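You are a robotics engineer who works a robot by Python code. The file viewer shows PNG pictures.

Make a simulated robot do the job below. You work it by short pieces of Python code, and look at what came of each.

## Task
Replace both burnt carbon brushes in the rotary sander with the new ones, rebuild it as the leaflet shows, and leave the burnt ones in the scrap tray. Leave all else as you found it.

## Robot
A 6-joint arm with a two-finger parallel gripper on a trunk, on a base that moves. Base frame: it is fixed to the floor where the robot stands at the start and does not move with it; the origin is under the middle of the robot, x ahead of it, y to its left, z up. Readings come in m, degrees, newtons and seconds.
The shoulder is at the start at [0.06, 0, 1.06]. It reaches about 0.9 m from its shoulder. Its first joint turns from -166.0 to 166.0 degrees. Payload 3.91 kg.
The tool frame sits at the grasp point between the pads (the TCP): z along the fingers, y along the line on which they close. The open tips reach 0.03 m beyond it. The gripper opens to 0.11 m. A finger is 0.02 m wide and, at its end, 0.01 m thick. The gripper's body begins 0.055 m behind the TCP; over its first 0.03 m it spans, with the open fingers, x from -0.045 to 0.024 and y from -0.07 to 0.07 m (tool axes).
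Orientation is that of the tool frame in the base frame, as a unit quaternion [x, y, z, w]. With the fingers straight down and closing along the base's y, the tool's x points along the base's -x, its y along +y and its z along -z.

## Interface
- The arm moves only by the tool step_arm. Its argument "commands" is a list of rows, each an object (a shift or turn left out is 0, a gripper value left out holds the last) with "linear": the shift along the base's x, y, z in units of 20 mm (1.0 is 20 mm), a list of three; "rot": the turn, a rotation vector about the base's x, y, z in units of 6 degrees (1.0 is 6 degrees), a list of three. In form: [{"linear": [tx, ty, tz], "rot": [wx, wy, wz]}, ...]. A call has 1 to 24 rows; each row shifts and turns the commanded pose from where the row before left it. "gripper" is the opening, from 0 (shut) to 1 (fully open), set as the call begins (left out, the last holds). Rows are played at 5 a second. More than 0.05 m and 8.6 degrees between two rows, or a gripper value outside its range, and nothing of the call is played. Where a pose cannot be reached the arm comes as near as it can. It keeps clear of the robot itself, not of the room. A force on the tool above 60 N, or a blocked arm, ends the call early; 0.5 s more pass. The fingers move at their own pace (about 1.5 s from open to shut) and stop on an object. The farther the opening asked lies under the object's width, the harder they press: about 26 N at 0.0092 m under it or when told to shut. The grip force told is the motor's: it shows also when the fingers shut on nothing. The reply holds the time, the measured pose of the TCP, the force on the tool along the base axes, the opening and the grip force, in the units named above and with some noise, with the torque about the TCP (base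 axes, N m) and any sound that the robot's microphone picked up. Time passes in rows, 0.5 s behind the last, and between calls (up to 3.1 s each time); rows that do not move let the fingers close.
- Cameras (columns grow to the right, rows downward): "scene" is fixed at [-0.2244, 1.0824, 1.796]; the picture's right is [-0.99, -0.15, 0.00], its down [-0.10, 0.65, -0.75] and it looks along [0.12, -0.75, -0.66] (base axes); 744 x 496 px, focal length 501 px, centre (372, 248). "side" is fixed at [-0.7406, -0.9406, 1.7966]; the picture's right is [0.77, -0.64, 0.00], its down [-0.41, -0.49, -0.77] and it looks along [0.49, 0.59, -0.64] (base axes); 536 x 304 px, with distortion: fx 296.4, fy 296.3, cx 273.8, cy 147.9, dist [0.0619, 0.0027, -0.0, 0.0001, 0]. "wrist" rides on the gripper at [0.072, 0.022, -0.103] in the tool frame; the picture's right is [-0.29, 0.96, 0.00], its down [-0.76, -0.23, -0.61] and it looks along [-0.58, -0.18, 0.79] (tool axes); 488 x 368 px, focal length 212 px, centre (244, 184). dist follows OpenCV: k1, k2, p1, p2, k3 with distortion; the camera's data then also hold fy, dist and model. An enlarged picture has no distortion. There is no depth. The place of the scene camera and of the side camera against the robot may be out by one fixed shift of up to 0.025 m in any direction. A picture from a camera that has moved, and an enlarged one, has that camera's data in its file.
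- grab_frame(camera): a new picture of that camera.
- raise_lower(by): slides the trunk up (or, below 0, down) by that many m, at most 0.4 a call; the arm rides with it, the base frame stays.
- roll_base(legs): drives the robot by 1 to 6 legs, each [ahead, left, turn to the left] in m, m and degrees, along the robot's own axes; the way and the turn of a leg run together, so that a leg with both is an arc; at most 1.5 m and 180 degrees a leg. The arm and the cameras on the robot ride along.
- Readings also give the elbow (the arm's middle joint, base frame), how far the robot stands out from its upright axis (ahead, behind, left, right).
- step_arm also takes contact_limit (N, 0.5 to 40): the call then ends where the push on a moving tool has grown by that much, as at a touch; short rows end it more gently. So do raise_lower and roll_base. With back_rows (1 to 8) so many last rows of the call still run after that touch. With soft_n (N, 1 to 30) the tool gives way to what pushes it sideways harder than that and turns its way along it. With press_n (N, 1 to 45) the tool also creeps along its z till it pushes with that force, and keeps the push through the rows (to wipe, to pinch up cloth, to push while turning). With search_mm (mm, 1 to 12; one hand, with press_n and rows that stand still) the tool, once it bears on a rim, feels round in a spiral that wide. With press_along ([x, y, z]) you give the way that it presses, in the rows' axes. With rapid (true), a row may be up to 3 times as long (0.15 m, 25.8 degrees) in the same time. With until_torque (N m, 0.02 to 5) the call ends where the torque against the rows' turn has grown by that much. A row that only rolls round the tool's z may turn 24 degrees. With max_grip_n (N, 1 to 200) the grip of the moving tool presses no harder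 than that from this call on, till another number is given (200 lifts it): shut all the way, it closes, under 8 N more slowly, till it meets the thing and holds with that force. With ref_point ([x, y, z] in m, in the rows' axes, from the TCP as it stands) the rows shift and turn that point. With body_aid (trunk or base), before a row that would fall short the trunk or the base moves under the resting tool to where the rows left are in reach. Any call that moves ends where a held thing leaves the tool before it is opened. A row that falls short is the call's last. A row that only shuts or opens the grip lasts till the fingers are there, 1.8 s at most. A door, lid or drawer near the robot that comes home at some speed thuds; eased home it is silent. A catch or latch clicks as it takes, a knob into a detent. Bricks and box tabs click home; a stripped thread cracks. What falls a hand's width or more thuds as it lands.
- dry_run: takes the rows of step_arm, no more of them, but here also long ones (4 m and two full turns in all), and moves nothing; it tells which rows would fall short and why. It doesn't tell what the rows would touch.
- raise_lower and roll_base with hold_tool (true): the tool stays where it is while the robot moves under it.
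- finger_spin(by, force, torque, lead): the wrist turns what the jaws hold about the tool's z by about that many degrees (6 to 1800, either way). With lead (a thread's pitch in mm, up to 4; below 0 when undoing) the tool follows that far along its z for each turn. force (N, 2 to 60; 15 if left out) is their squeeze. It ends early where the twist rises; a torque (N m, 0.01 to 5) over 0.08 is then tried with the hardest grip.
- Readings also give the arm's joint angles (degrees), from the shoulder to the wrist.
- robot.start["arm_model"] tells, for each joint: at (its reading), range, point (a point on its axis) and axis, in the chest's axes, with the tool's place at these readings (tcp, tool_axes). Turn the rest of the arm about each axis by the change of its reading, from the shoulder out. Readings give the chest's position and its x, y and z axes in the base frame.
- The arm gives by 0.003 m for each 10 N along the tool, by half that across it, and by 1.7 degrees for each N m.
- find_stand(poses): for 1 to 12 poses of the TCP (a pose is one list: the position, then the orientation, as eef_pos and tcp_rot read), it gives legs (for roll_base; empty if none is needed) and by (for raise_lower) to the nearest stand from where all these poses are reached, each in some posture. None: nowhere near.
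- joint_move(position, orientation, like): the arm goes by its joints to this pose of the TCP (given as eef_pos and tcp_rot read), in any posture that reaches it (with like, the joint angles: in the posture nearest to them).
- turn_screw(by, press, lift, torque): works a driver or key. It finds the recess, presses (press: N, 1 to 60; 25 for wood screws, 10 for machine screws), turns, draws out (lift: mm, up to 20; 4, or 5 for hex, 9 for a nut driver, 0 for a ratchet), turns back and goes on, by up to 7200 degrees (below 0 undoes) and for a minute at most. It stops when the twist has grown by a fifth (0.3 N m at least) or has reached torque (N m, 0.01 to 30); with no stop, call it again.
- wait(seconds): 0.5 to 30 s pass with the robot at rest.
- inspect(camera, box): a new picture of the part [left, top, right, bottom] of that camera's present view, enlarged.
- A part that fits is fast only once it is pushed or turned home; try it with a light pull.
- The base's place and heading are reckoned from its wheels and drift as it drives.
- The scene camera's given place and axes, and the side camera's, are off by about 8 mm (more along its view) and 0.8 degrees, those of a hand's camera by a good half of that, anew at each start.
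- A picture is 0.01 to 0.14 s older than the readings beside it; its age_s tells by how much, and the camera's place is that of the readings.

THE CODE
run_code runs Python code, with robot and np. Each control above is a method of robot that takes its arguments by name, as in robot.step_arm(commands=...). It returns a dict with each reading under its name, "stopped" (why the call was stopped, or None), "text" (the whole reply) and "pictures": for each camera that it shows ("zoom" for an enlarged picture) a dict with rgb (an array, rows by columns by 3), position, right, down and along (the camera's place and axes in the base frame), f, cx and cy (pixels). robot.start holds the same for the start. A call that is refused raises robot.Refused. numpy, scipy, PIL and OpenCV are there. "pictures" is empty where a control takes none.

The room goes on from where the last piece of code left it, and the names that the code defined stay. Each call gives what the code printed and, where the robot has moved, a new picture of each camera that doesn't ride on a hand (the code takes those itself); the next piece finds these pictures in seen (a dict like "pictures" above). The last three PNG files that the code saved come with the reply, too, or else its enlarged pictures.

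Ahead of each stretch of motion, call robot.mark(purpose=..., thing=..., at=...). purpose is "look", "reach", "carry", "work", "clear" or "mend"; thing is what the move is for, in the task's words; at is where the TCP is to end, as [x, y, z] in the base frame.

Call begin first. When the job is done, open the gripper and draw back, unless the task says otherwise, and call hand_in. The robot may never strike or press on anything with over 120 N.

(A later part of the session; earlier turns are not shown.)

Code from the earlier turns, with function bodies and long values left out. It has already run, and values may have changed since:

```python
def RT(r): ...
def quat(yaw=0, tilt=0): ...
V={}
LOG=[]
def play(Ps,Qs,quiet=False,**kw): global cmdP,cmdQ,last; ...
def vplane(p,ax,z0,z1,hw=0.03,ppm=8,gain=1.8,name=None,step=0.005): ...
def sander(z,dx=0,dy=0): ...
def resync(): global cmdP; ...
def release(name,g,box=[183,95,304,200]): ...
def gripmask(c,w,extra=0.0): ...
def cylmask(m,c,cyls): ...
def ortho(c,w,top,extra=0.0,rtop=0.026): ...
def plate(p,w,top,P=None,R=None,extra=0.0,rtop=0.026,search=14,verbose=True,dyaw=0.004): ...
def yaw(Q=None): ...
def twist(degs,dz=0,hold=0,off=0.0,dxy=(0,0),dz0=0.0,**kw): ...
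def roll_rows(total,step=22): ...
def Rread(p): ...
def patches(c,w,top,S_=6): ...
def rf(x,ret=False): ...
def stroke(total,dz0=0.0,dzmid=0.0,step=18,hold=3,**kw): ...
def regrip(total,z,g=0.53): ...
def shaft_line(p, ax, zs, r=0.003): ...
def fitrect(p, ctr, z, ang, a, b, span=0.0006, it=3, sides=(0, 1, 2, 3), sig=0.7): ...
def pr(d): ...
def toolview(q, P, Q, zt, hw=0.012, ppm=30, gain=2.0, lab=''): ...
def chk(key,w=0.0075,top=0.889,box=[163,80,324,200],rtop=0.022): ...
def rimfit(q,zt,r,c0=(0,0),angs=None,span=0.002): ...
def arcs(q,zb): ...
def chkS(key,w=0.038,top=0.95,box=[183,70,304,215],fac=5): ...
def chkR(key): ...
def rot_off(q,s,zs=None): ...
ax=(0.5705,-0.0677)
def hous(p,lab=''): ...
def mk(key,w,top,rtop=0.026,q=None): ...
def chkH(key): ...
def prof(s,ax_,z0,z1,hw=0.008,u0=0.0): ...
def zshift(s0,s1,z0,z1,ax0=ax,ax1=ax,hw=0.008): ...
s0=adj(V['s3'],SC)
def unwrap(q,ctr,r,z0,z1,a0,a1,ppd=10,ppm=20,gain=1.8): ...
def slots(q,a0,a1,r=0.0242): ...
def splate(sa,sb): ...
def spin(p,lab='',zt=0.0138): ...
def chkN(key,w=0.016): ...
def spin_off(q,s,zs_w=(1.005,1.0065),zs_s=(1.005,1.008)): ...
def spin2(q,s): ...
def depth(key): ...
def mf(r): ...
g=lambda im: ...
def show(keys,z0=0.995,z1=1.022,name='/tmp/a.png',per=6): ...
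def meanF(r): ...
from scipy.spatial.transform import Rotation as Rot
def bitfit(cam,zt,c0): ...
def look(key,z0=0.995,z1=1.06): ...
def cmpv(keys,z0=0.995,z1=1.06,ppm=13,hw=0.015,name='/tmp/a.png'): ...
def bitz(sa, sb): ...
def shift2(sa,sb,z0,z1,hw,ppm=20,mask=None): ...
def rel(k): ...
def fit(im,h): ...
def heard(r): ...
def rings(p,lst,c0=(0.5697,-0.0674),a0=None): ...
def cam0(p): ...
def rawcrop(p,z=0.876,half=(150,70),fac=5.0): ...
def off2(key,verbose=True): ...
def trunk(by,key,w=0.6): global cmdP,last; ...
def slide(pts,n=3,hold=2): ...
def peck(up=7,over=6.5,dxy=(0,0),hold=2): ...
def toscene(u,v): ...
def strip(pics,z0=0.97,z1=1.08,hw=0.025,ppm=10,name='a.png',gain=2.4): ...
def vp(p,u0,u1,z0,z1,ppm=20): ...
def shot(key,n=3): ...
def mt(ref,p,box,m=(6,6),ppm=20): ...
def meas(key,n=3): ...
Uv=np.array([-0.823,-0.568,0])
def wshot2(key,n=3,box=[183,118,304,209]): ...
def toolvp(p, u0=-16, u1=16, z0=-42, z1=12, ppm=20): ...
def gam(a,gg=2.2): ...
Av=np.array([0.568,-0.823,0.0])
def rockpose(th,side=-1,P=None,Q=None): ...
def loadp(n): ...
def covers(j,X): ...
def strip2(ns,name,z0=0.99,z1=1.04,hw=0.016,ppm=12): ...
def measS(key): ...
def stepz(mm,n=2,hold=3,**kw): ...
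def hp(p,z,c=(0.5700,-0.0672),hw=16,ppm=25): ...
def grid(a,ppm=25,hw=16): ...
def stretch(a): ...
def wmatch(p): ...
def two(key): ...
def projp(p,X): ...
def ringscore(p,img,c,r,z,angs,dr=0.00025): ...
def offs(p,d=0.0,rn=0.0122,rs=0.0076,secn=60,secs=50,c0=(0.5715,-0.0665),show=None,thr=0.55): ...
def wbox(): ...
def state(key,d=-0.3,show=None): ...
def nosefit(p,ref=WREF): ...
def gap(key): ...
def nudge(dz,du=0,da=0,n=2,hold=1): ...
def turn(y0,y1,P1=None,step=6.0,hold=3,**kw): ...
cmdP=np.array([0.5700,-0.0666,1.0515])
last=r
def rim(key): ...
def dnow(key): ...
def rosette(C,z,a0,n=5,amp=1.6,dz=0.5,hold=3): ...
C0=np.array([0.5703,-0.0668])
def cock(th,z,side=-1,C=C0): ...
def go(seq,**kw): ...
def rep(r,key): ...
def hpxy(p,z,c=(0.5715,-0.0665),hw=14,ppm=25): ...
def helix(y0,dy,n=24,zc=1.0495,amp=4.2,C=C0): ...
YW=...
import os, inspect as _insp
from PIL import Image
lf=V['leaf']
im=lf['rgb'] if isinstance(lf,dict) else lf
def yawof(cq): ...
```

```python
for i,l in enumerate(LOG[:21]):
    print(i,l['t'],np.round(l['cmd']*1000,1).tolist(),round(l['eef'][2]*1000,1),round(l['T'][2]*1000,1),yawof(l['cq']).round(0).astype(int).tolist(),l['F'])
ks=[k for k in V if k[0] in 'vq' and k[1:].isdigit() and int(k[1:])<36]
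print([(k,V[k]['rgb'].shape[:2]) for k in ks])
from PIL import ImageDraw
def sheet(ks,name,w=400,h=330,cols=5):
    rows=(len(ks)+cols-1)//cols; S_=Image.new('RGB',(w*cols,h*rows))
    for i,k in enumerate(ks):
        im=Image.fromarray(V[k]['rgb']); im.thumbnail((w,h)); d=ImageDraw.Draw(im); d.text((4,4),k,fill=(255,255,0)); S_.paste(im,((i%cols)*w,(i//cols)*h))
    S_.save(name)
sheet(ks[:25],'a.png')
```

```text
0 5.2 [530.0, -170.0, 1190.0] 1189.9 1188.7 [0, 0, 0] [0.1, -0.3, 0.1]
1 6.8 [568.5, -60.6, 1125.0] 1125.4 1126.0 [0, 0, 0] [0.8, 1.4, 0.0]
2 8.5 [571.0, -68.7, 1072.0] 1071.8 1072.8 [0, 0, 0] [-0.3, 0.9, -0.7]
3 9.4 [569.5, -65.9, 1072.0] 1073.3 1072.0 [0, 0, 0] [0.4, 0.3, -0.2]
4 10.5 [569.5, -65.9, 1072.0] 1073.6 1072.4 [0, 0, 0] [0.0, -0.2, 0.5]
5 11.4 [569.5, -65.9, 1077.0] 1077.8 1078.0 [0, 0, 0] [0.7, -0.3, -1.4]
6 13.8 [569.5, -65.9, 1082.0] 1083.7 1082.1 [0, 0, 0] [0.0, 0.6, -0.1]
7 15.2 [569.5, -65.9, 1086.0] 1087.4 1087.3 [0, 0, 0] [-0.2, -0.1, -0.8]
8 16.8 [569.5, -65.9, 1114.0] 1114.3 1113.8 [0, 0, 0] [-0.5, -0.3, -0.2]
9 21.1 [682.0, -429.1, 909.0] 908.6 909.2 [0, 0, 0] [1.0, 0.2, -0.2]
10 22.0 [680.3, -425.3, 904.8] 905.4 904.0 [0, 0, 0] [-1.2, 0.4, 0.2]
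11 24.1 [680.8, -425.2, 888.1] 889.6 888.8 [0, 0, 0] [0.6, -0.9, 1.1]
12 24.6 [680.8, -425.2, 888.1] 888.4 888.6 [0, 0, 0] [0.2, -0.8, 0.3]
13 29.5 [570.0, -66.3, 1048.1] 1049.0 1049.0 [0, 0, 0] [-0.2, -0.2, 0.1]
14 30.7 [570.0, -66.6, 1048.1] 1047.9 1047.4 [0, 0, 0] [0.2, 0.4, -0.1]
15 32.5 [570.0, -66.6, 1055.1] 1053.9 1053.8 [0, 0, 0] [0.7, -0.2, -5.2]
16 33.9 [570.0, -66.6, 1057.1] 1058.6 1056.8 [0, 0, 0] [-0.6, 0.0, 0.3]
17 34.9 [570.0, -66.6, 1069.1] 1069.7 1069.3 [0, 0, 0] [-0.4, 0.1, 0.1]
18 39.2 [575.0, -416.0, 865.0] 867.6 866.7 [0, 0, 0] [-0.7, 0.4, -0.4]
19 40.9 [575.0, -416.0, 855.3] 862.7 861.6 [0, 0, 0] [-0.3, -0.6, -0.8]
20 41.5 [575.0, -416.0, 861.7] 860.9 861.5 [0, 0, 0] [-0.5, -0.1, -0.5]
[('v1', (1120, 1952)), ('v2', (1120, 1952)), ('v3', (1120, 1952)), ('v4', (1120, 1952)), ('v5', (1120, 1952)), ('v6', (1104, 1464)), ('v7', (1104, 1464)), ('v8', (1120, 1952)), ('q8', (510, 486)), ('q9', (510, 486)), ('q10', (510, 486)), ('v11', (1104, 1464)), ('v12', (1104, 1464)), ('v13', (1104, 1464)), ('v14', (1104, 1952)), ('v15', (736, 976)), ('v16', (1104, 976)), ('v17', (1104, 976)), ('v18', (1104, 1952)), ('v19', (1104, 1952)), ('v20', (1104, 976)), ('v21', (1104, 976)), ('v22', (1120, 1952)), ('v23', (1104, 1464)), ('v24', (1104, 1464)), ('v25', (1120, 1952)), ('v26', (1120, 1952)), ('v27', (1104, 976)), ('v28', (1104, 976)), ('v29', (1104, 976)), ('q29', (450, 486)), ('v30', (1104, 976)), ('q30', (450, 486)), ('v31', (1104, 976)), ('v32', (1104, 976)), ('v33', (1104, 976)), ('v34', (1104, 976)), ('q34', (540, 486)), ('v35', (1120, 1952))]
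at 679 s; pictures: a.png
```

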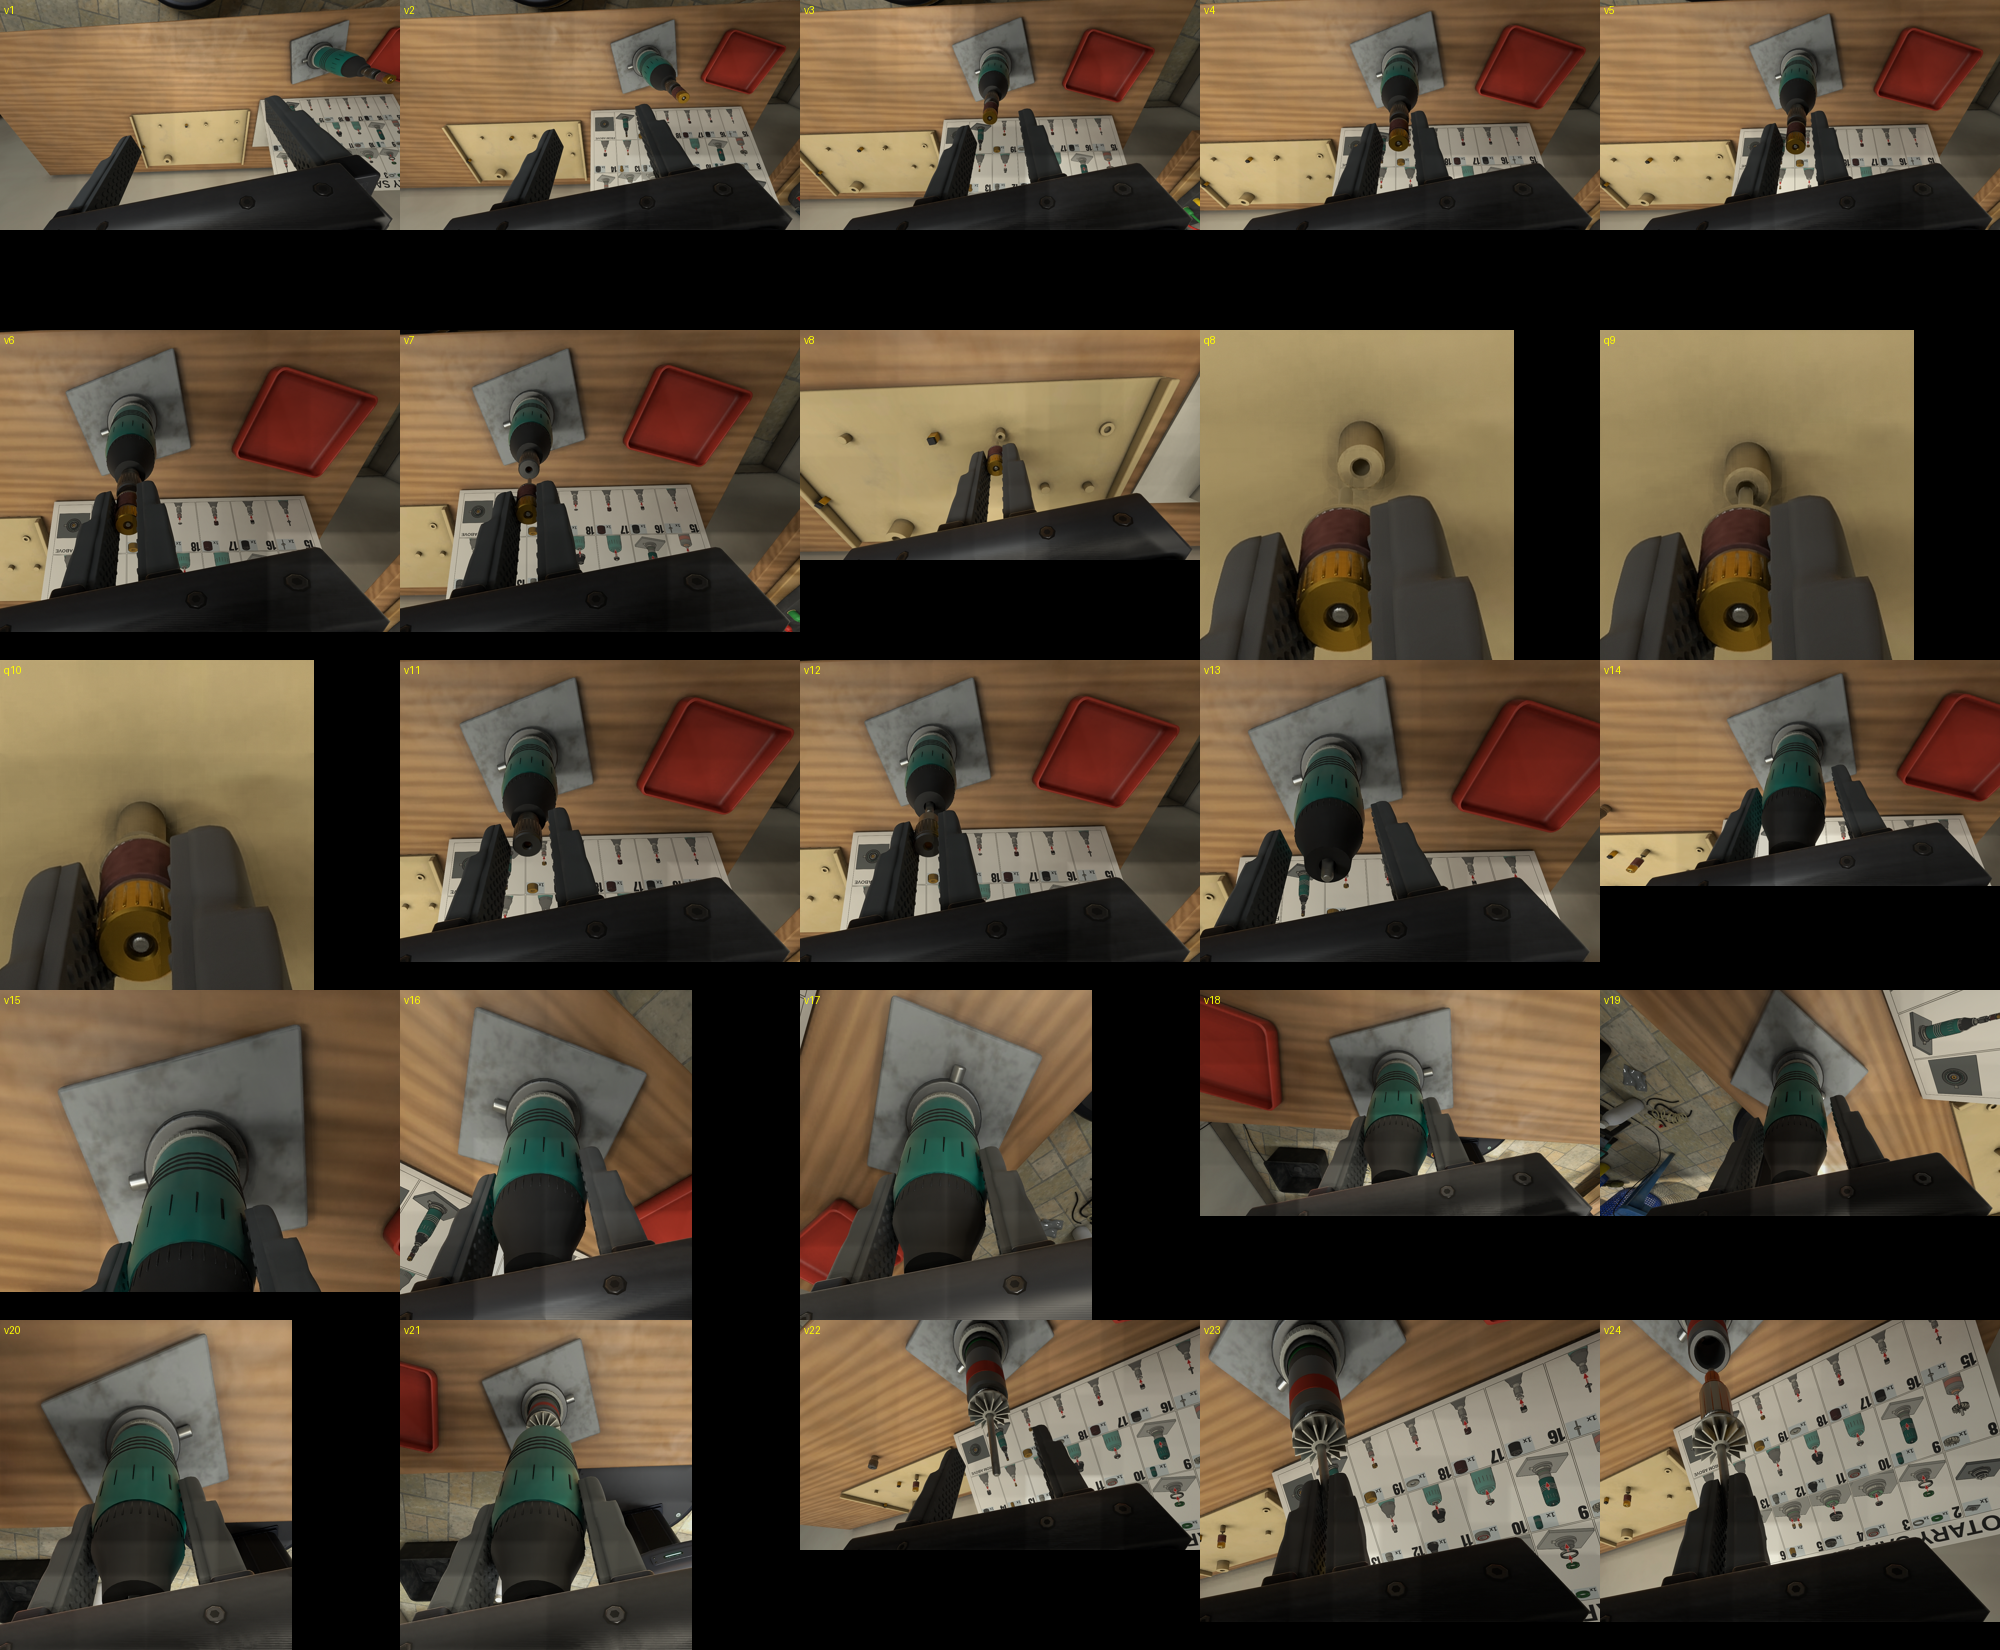

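```python
def crop(k,box,s=4,gain=1.8):
    im=V[k]['rgb'] if isinstance(k,str) else k['rgb']
    a=np.clip(255*((im[box[1]:box[3],box[0]:box[2]]/255.)**0.75)*gain/1.3,0,255).astype(np.uint8)
    return Image.fromarray(a).resize(((box[2]-box[0])*s,(box[3]-box[1])*s),Image.LANCZOS)
ims=[crop('v13',(370,560,570,780)),crop('v12',(370,440,570,660)),crop('v22',(850,540,1050,760)),crop('leaf',(660,350,860,570),gain=1.3)]
S_=Image.new('RGB',(1600,1760))
for i,im in enumerate(ims): S_.paste(im,((i%2)*800,(i//2)*880))
S_.save('a.png')
print([ (k,V[k]['rgb'].shape[:2]) for k in V if k[0]=='s' and k[1:].isdigit() and int(k[1:])<100])
```

```text
[('s2', (1440, 744)), ('s3', (1200, 744)), ('s4', (1200, 744)), ('s8', (600, 744)), ('s28', (720, 744)), ('s37', (480, 480)), ('s38', (300, 240)), ('s40', (390, 300)), ('s41', (390, 300)), ('s42', (390, 300)), ('s43', (390, 300)), ('s46', (420, 480)), ('s47', (270, 270)), ('s49', (300, 270)), ('s50', (390, 300)), ('s51', (390, 300)), ('s52', (390, 300)), ('s53', (390, 300)), ('s55', (450, 360)), ('s56', (450, 360)), ('s57', (450, 360)), ('s58', (330, 240)), ('s61', (390, 270)), ('s62', (630, 360)), ('s63', (630, 360)), ('s64', (630, 360)), ('s65', (330, 216)), ('s68', (660, 390)), ('s69', (660, 390)), ('s70', (660, 390)), ('s71', (300, 300)), ('s72', (300, 300)), ('s74', (300, 300)), ('s75', (300, 300)), ('s77', (300, 300)), ('s78', (330, 390)), ('s84', (390, 330)), ('s85', (390, 330)), ('s86', (390, 330)), ('s87', (390, 330)), ('s88', (390, 330)), ('s89', (390, 330)), ('s90', (390, 330)), ('s91', (390, 330)), ('s92', (390, 330)), ('s93', (390, 330)), ('s94', (390, 330)), ('s96', (390, 330)), ('s97', (180, 210)), ('s98', (180, 210))]
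at 679 s; pictures: a.png
```

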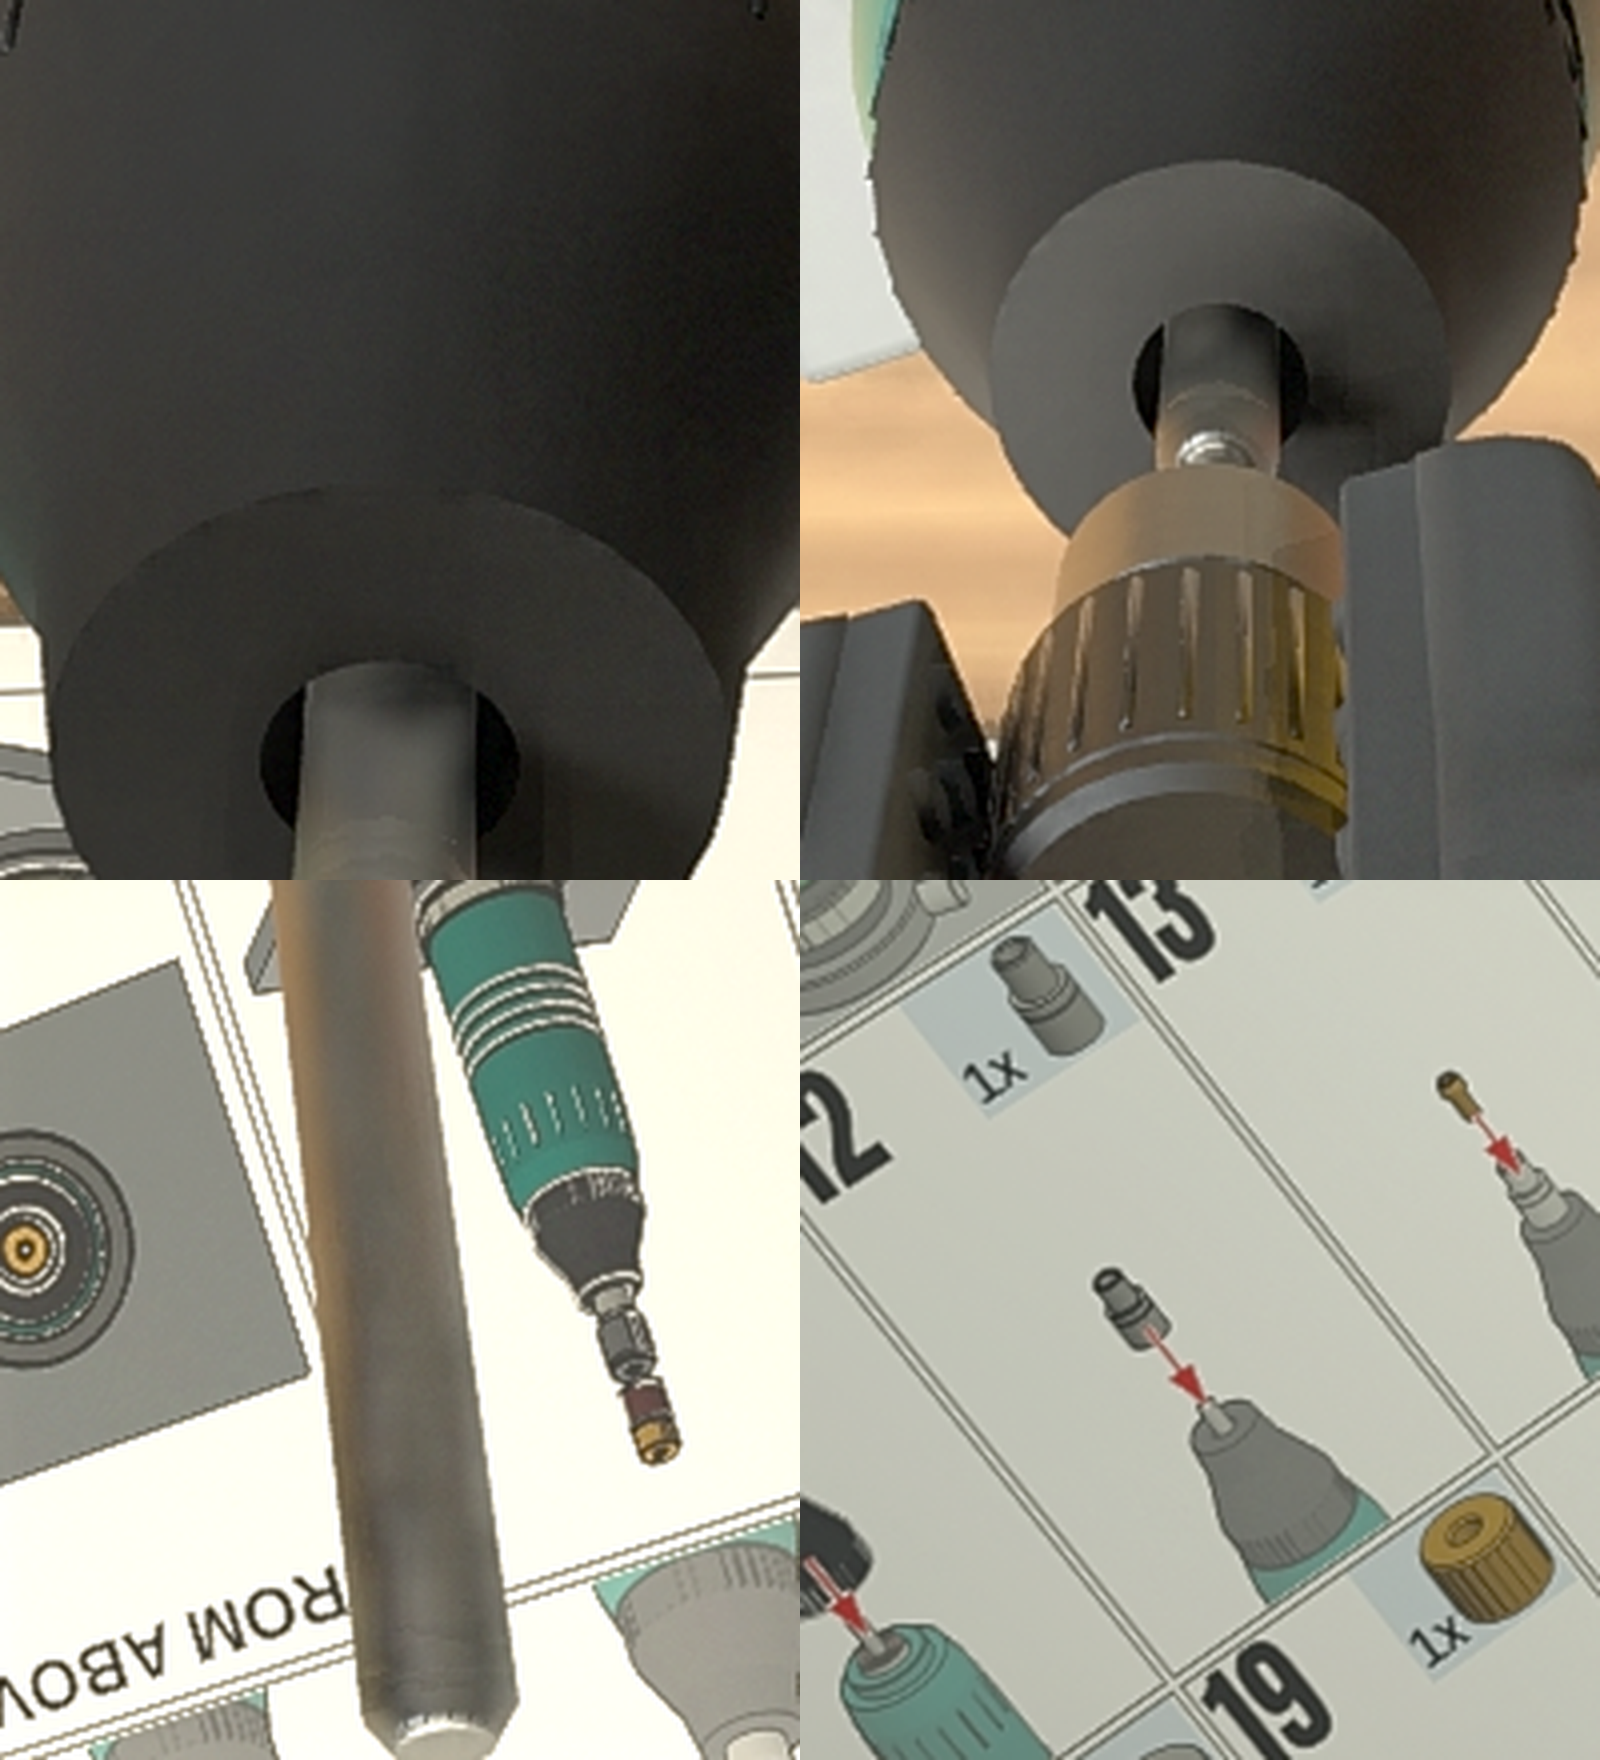

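```python
robot.mark(purpose='mend',thing='spindle',at=[0.5703,-0.0668,1.072])
P0=cmdP.copy(); n=18
y0_,y1_=YW,52.0
Ps=[np.r_[C0,P0[2]+(1.072-P0[2])*min(1,(i+1)/8)] for i in range(n)]+[np.r_[C0,1.072]]*2
Qs=[quat(y0_+(y1_-y0_)*(i+1)/n) for i in range(n)]+[quat(y1_)]*2
r=play(Ps,Qs); YW=y1_; print(heard(r))
s=shot('200'); p=wshot2('200',n=3,box=wbox())
print(p['rgb'].shape)
Image.fromarray(np.clip(255*(p['rgb']/255.)**0.7*1.2,0,255).astype(np.uint8)).resize((p['rgb'].shape[1]*2,p['rgb'].shape[0]*2),Image.LANCZOS).save('b.png')
strip([s0,s],0.985,1.075,0.02,14,'a.png')
```

```text
t=682.7 eef=[0.5707, -0.0668, 1.074] cam=[ 0.5707 -0.0662  1.0729] cmd=[ 0.5703 -0.0668  1.072 ] rotErr=[-0.32  0.25  0.01] F=[0.6, -0.3, -1.6] M=[0.03, -0.03, 0.02] w=0.0151 g=26.1 stop=None mean force: [0.58, -0.36, -0.58] | joints allow a turn about the tool's z of: [190.0, -150.0]
[]
(368, 488, 3)
at 683 s; pictures: scene, side, b.png, a.png
```

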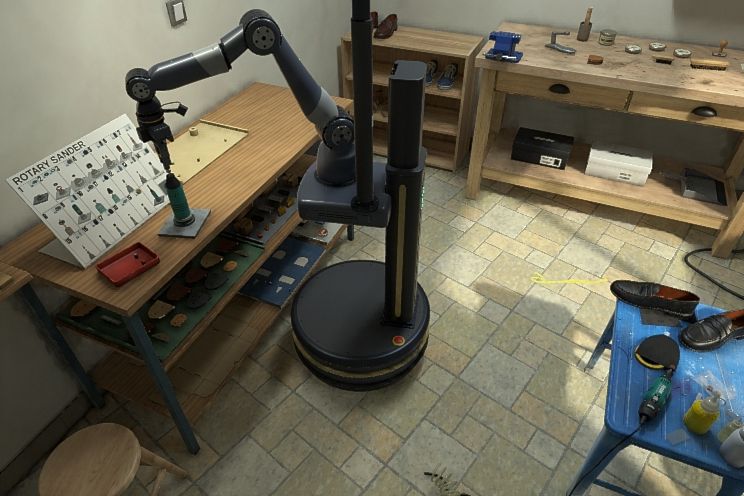

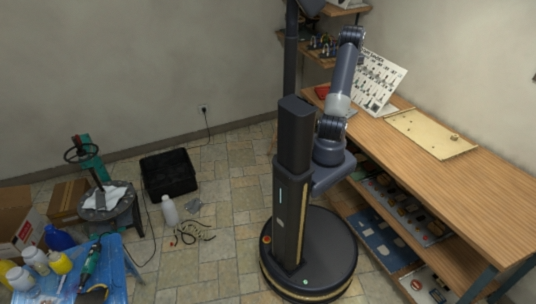

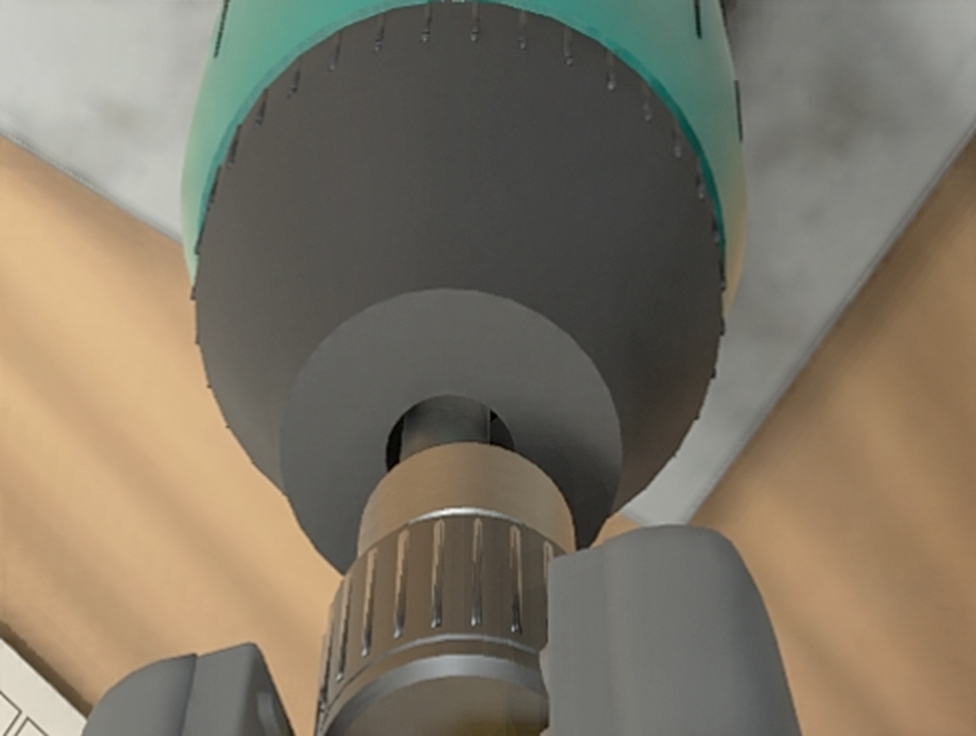

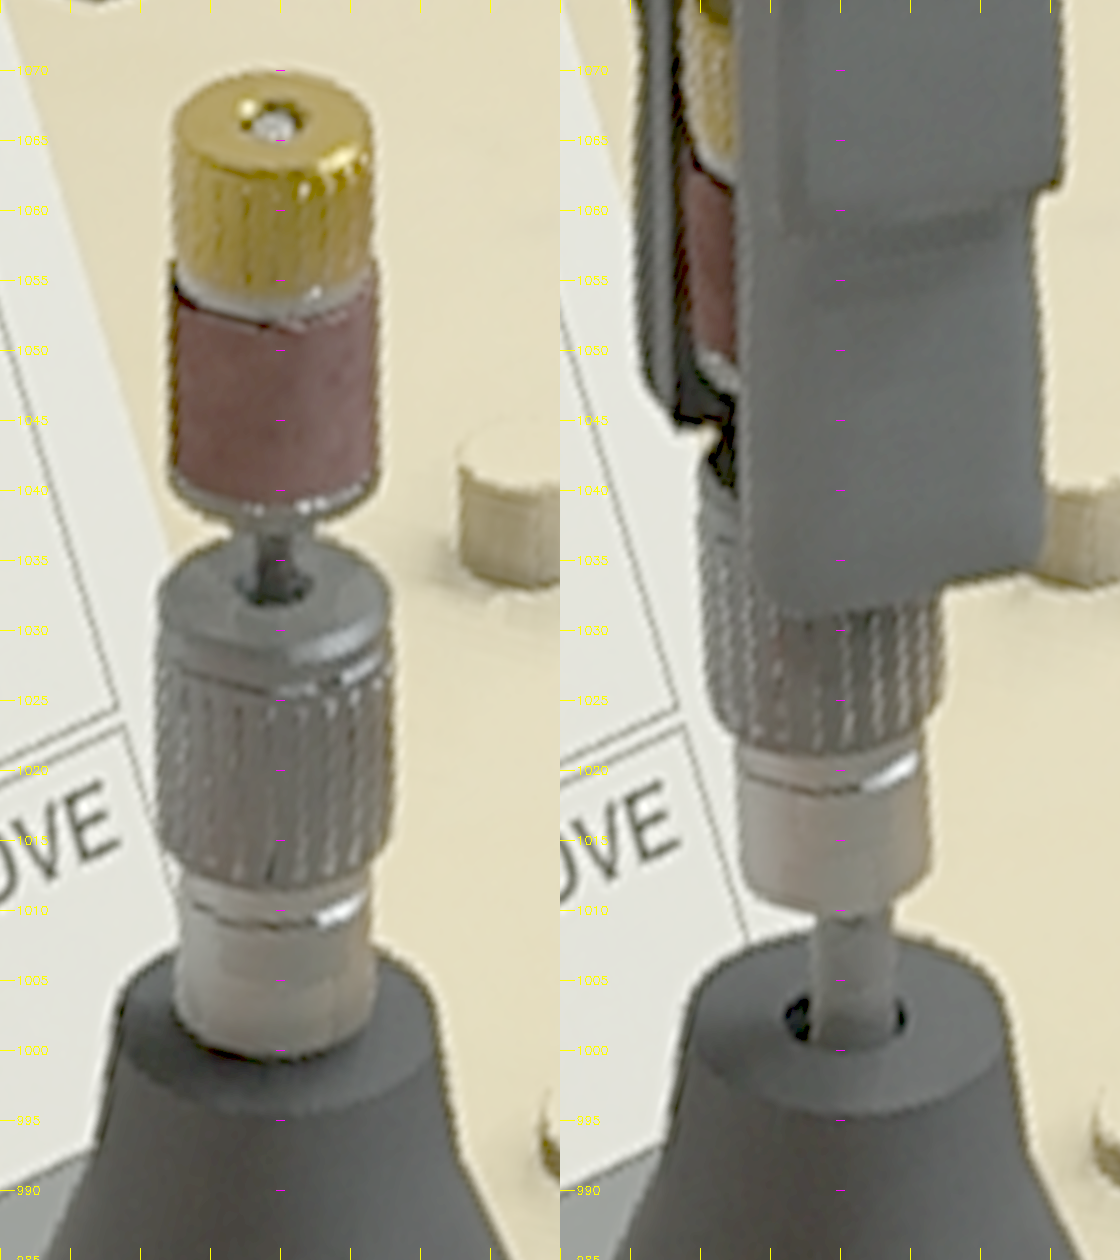

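```python
strip([V['s193_0'],V['s193_4'],V['s194_0'],V['s194'],V['s200']],0.985,1.075,0.02,10,'a.png')
print([ (l['t'],l['F'],np.round(l['cmd'],4)) for l in LOG[-5:]])
print(last['text'])
```

```text
[(641.9, [-0.3, 0.4, 2.6], array([ 0.5703, -0.0668,  1.049 ])), (646.6, [1.0, 0.1, -0.5], array([ 0.5703, -0.0668,  1.0484])), (673.4, [0.4, 0.0, -1.6], array([ 0.5703, -0.0668,  1.0537])), (678.6, [0.2, 0.3, -0.5], array([ 0.5703, -0.0668,  1.0537])), (682.7, [0.6, -0.3, -1.6], array([ 0.5703, -0.0668,  1.072 ]))]
time: 682.7
eef_pos: [0.5707, -0.0668, 1.074]
tcp_rot: [-0.438, 0.899, -0.002, -0.003]
ft_force: [0.6, -0.3, -1.6]
mean force: [0.58, -0.36, -0.58]
ft_torque: [0.03, -0.03, 0.02]
width: 0.0151
grasp_force: 26.1
joint angles: [-31.1, 36.3, 0.0, 64.3, -0.1, 79.8, -21.8]
elbow: [0.2883, -0.2287, 1.3703]
joints allow a turn about the tool's z of: [190.0, -150.0]
trunk travel left (down, up): [-0.5, 0.09]
robot x, y, heading: [0.0632, -0.3259, -1.0]
stands out: [0.561, 0.296, 0.321, 0.296]
chest position: [0.0654, -0.3236, 1.0598]
chest axes: [[0.9999, -0.017, -0.0008], [0.017, 0.9999, -0.0011], [0.0008, 0.0011, 1.0]]
at 683 s; pictures: a.png
```

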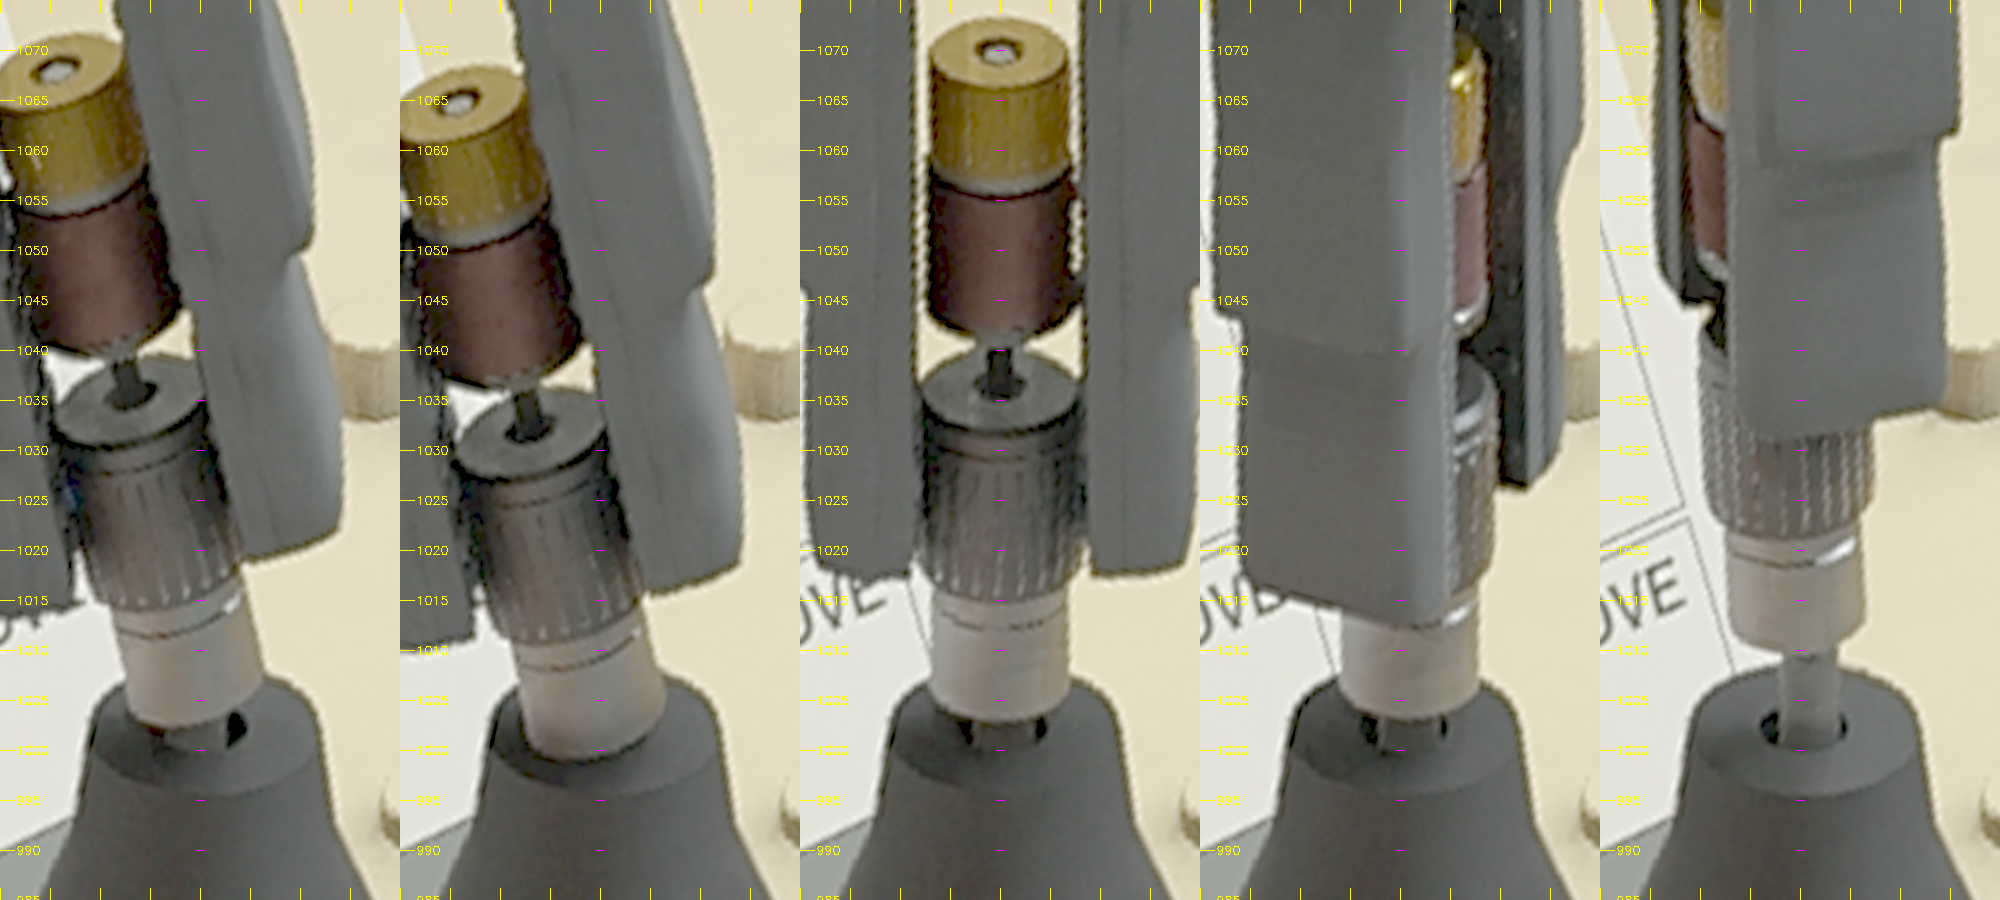

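```python
print(ax,Uv,Av)
def wbox2():
    p=robot.grab_frame(camera='wrist')['pictures']['wrist']; x,y=projp(p,np.array([0.5715,-0.0665,1.016])); x=int(x);y=int(y); return [x-40,y-28,x+41,y+33]
p=wshot2('200b',n=4,box=wbox2()); s=shot('200b',4)
print(p['position'],np.degrees(np.arctan2(p['position'][1]-ax[1],p['position'][0]-ax[0])))
A1=vplane(s,ax,0.992,1.045,hw=0.016,ppm=22,gain=2.4)
A2=vplane(p,ax,0.992,1.045,hw=0.016,ppm=22,gain=2.0)
Image.fromarray(np.hstack([A1,A2])).save('a.png')
```

```text
(0.5705, -0.0677) [-0.823 -0.568  0.   ] [ 0.568 -0.823  0.   ]
[ 0.5095 -0.1088  1.1764] -146.02907305933687
at 683 s; pictures: a.png
```

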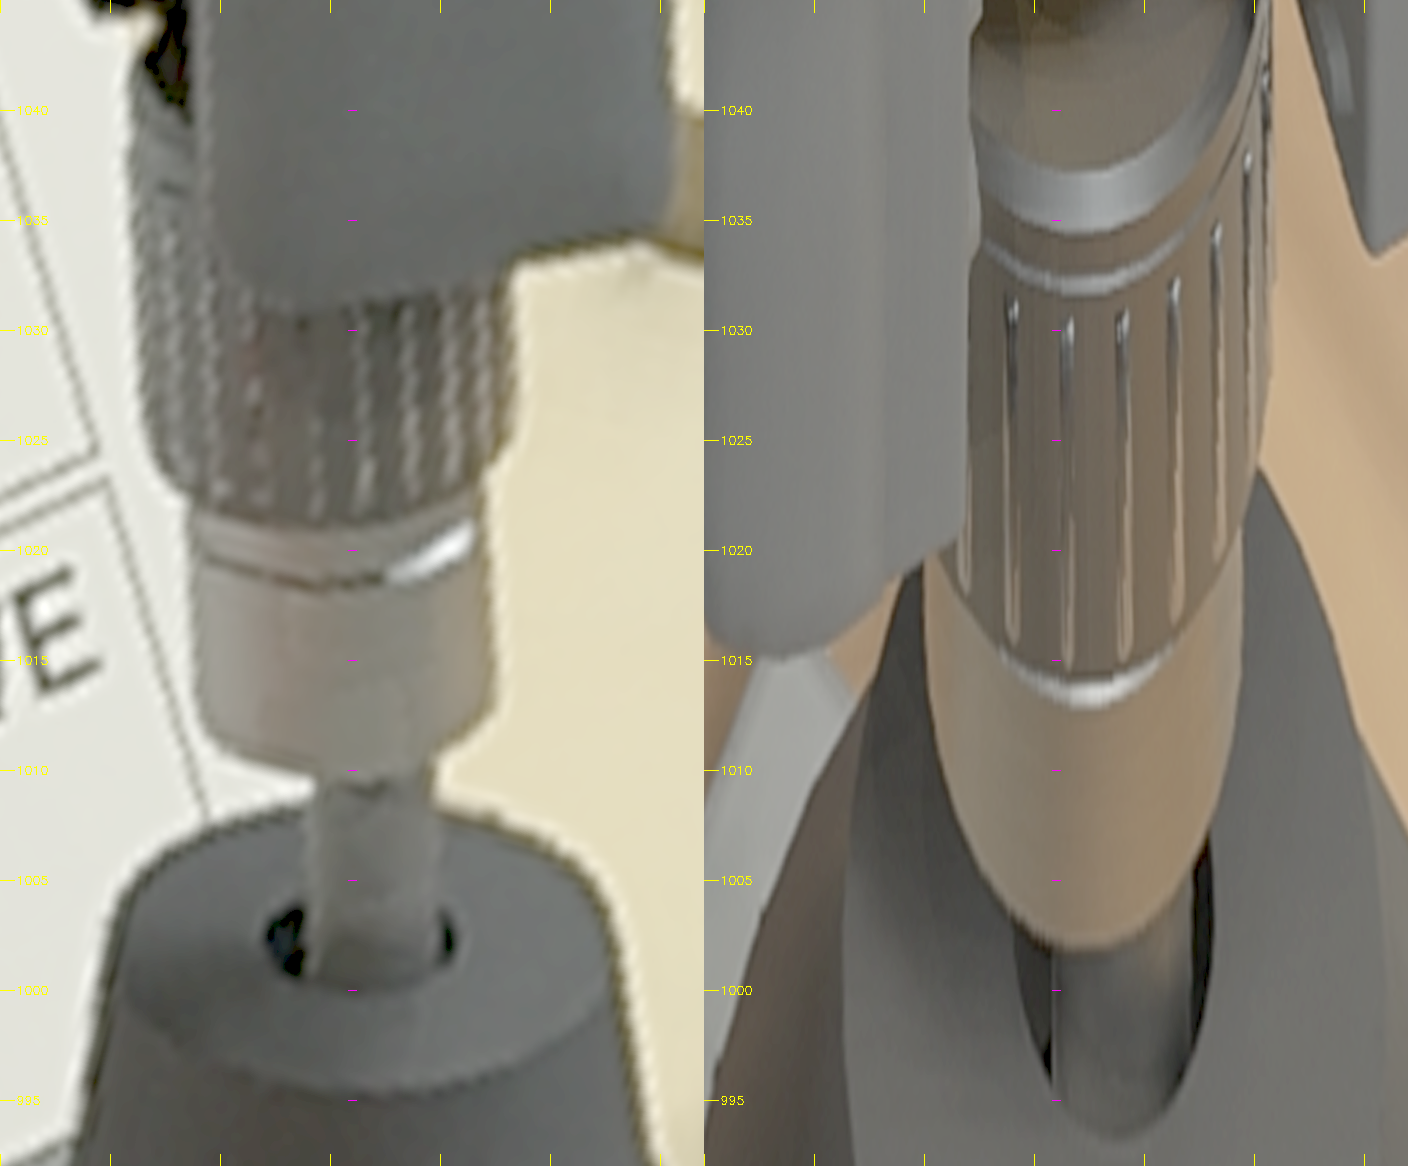

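```python
def wv_(k,z0=0.995,z1=1.095):
    return vplane(V[k],(0.5705,-0.0667),z0,z1,hw=0.022,ppm=10,gain=1.8)
print([(k,np.round(V[k]['position'],4)) for k in ('v4','v5','v6','v7','v11','v12')])
Image.fromarray(np.hstack([wv_(k,0.975,1.105) for k in ('v4','v5','v6','v7')])).save('a.png')
strip([s0,V['s3'],V['s4'],V['s8']],0.985,1.095,0.022,10,'b.png')
```

```text
[('v4', array([ 0.4999, -0.0477,  1.1758])), ('v5', array([ 0.497 , -0.0461,  1.1751])), ('v6', array([ 0.4971, -0.0461,  1.1755])), ('v7', array([ 0.4986, -0.0445,  1.2168])), ('v11', array([ 0.4973, -0.0469,  1.152 ])), ('v12', array([ 0.4988, -0.047 ,  1.1723]))]
at 683 s; pictures: a.png, b.png
```

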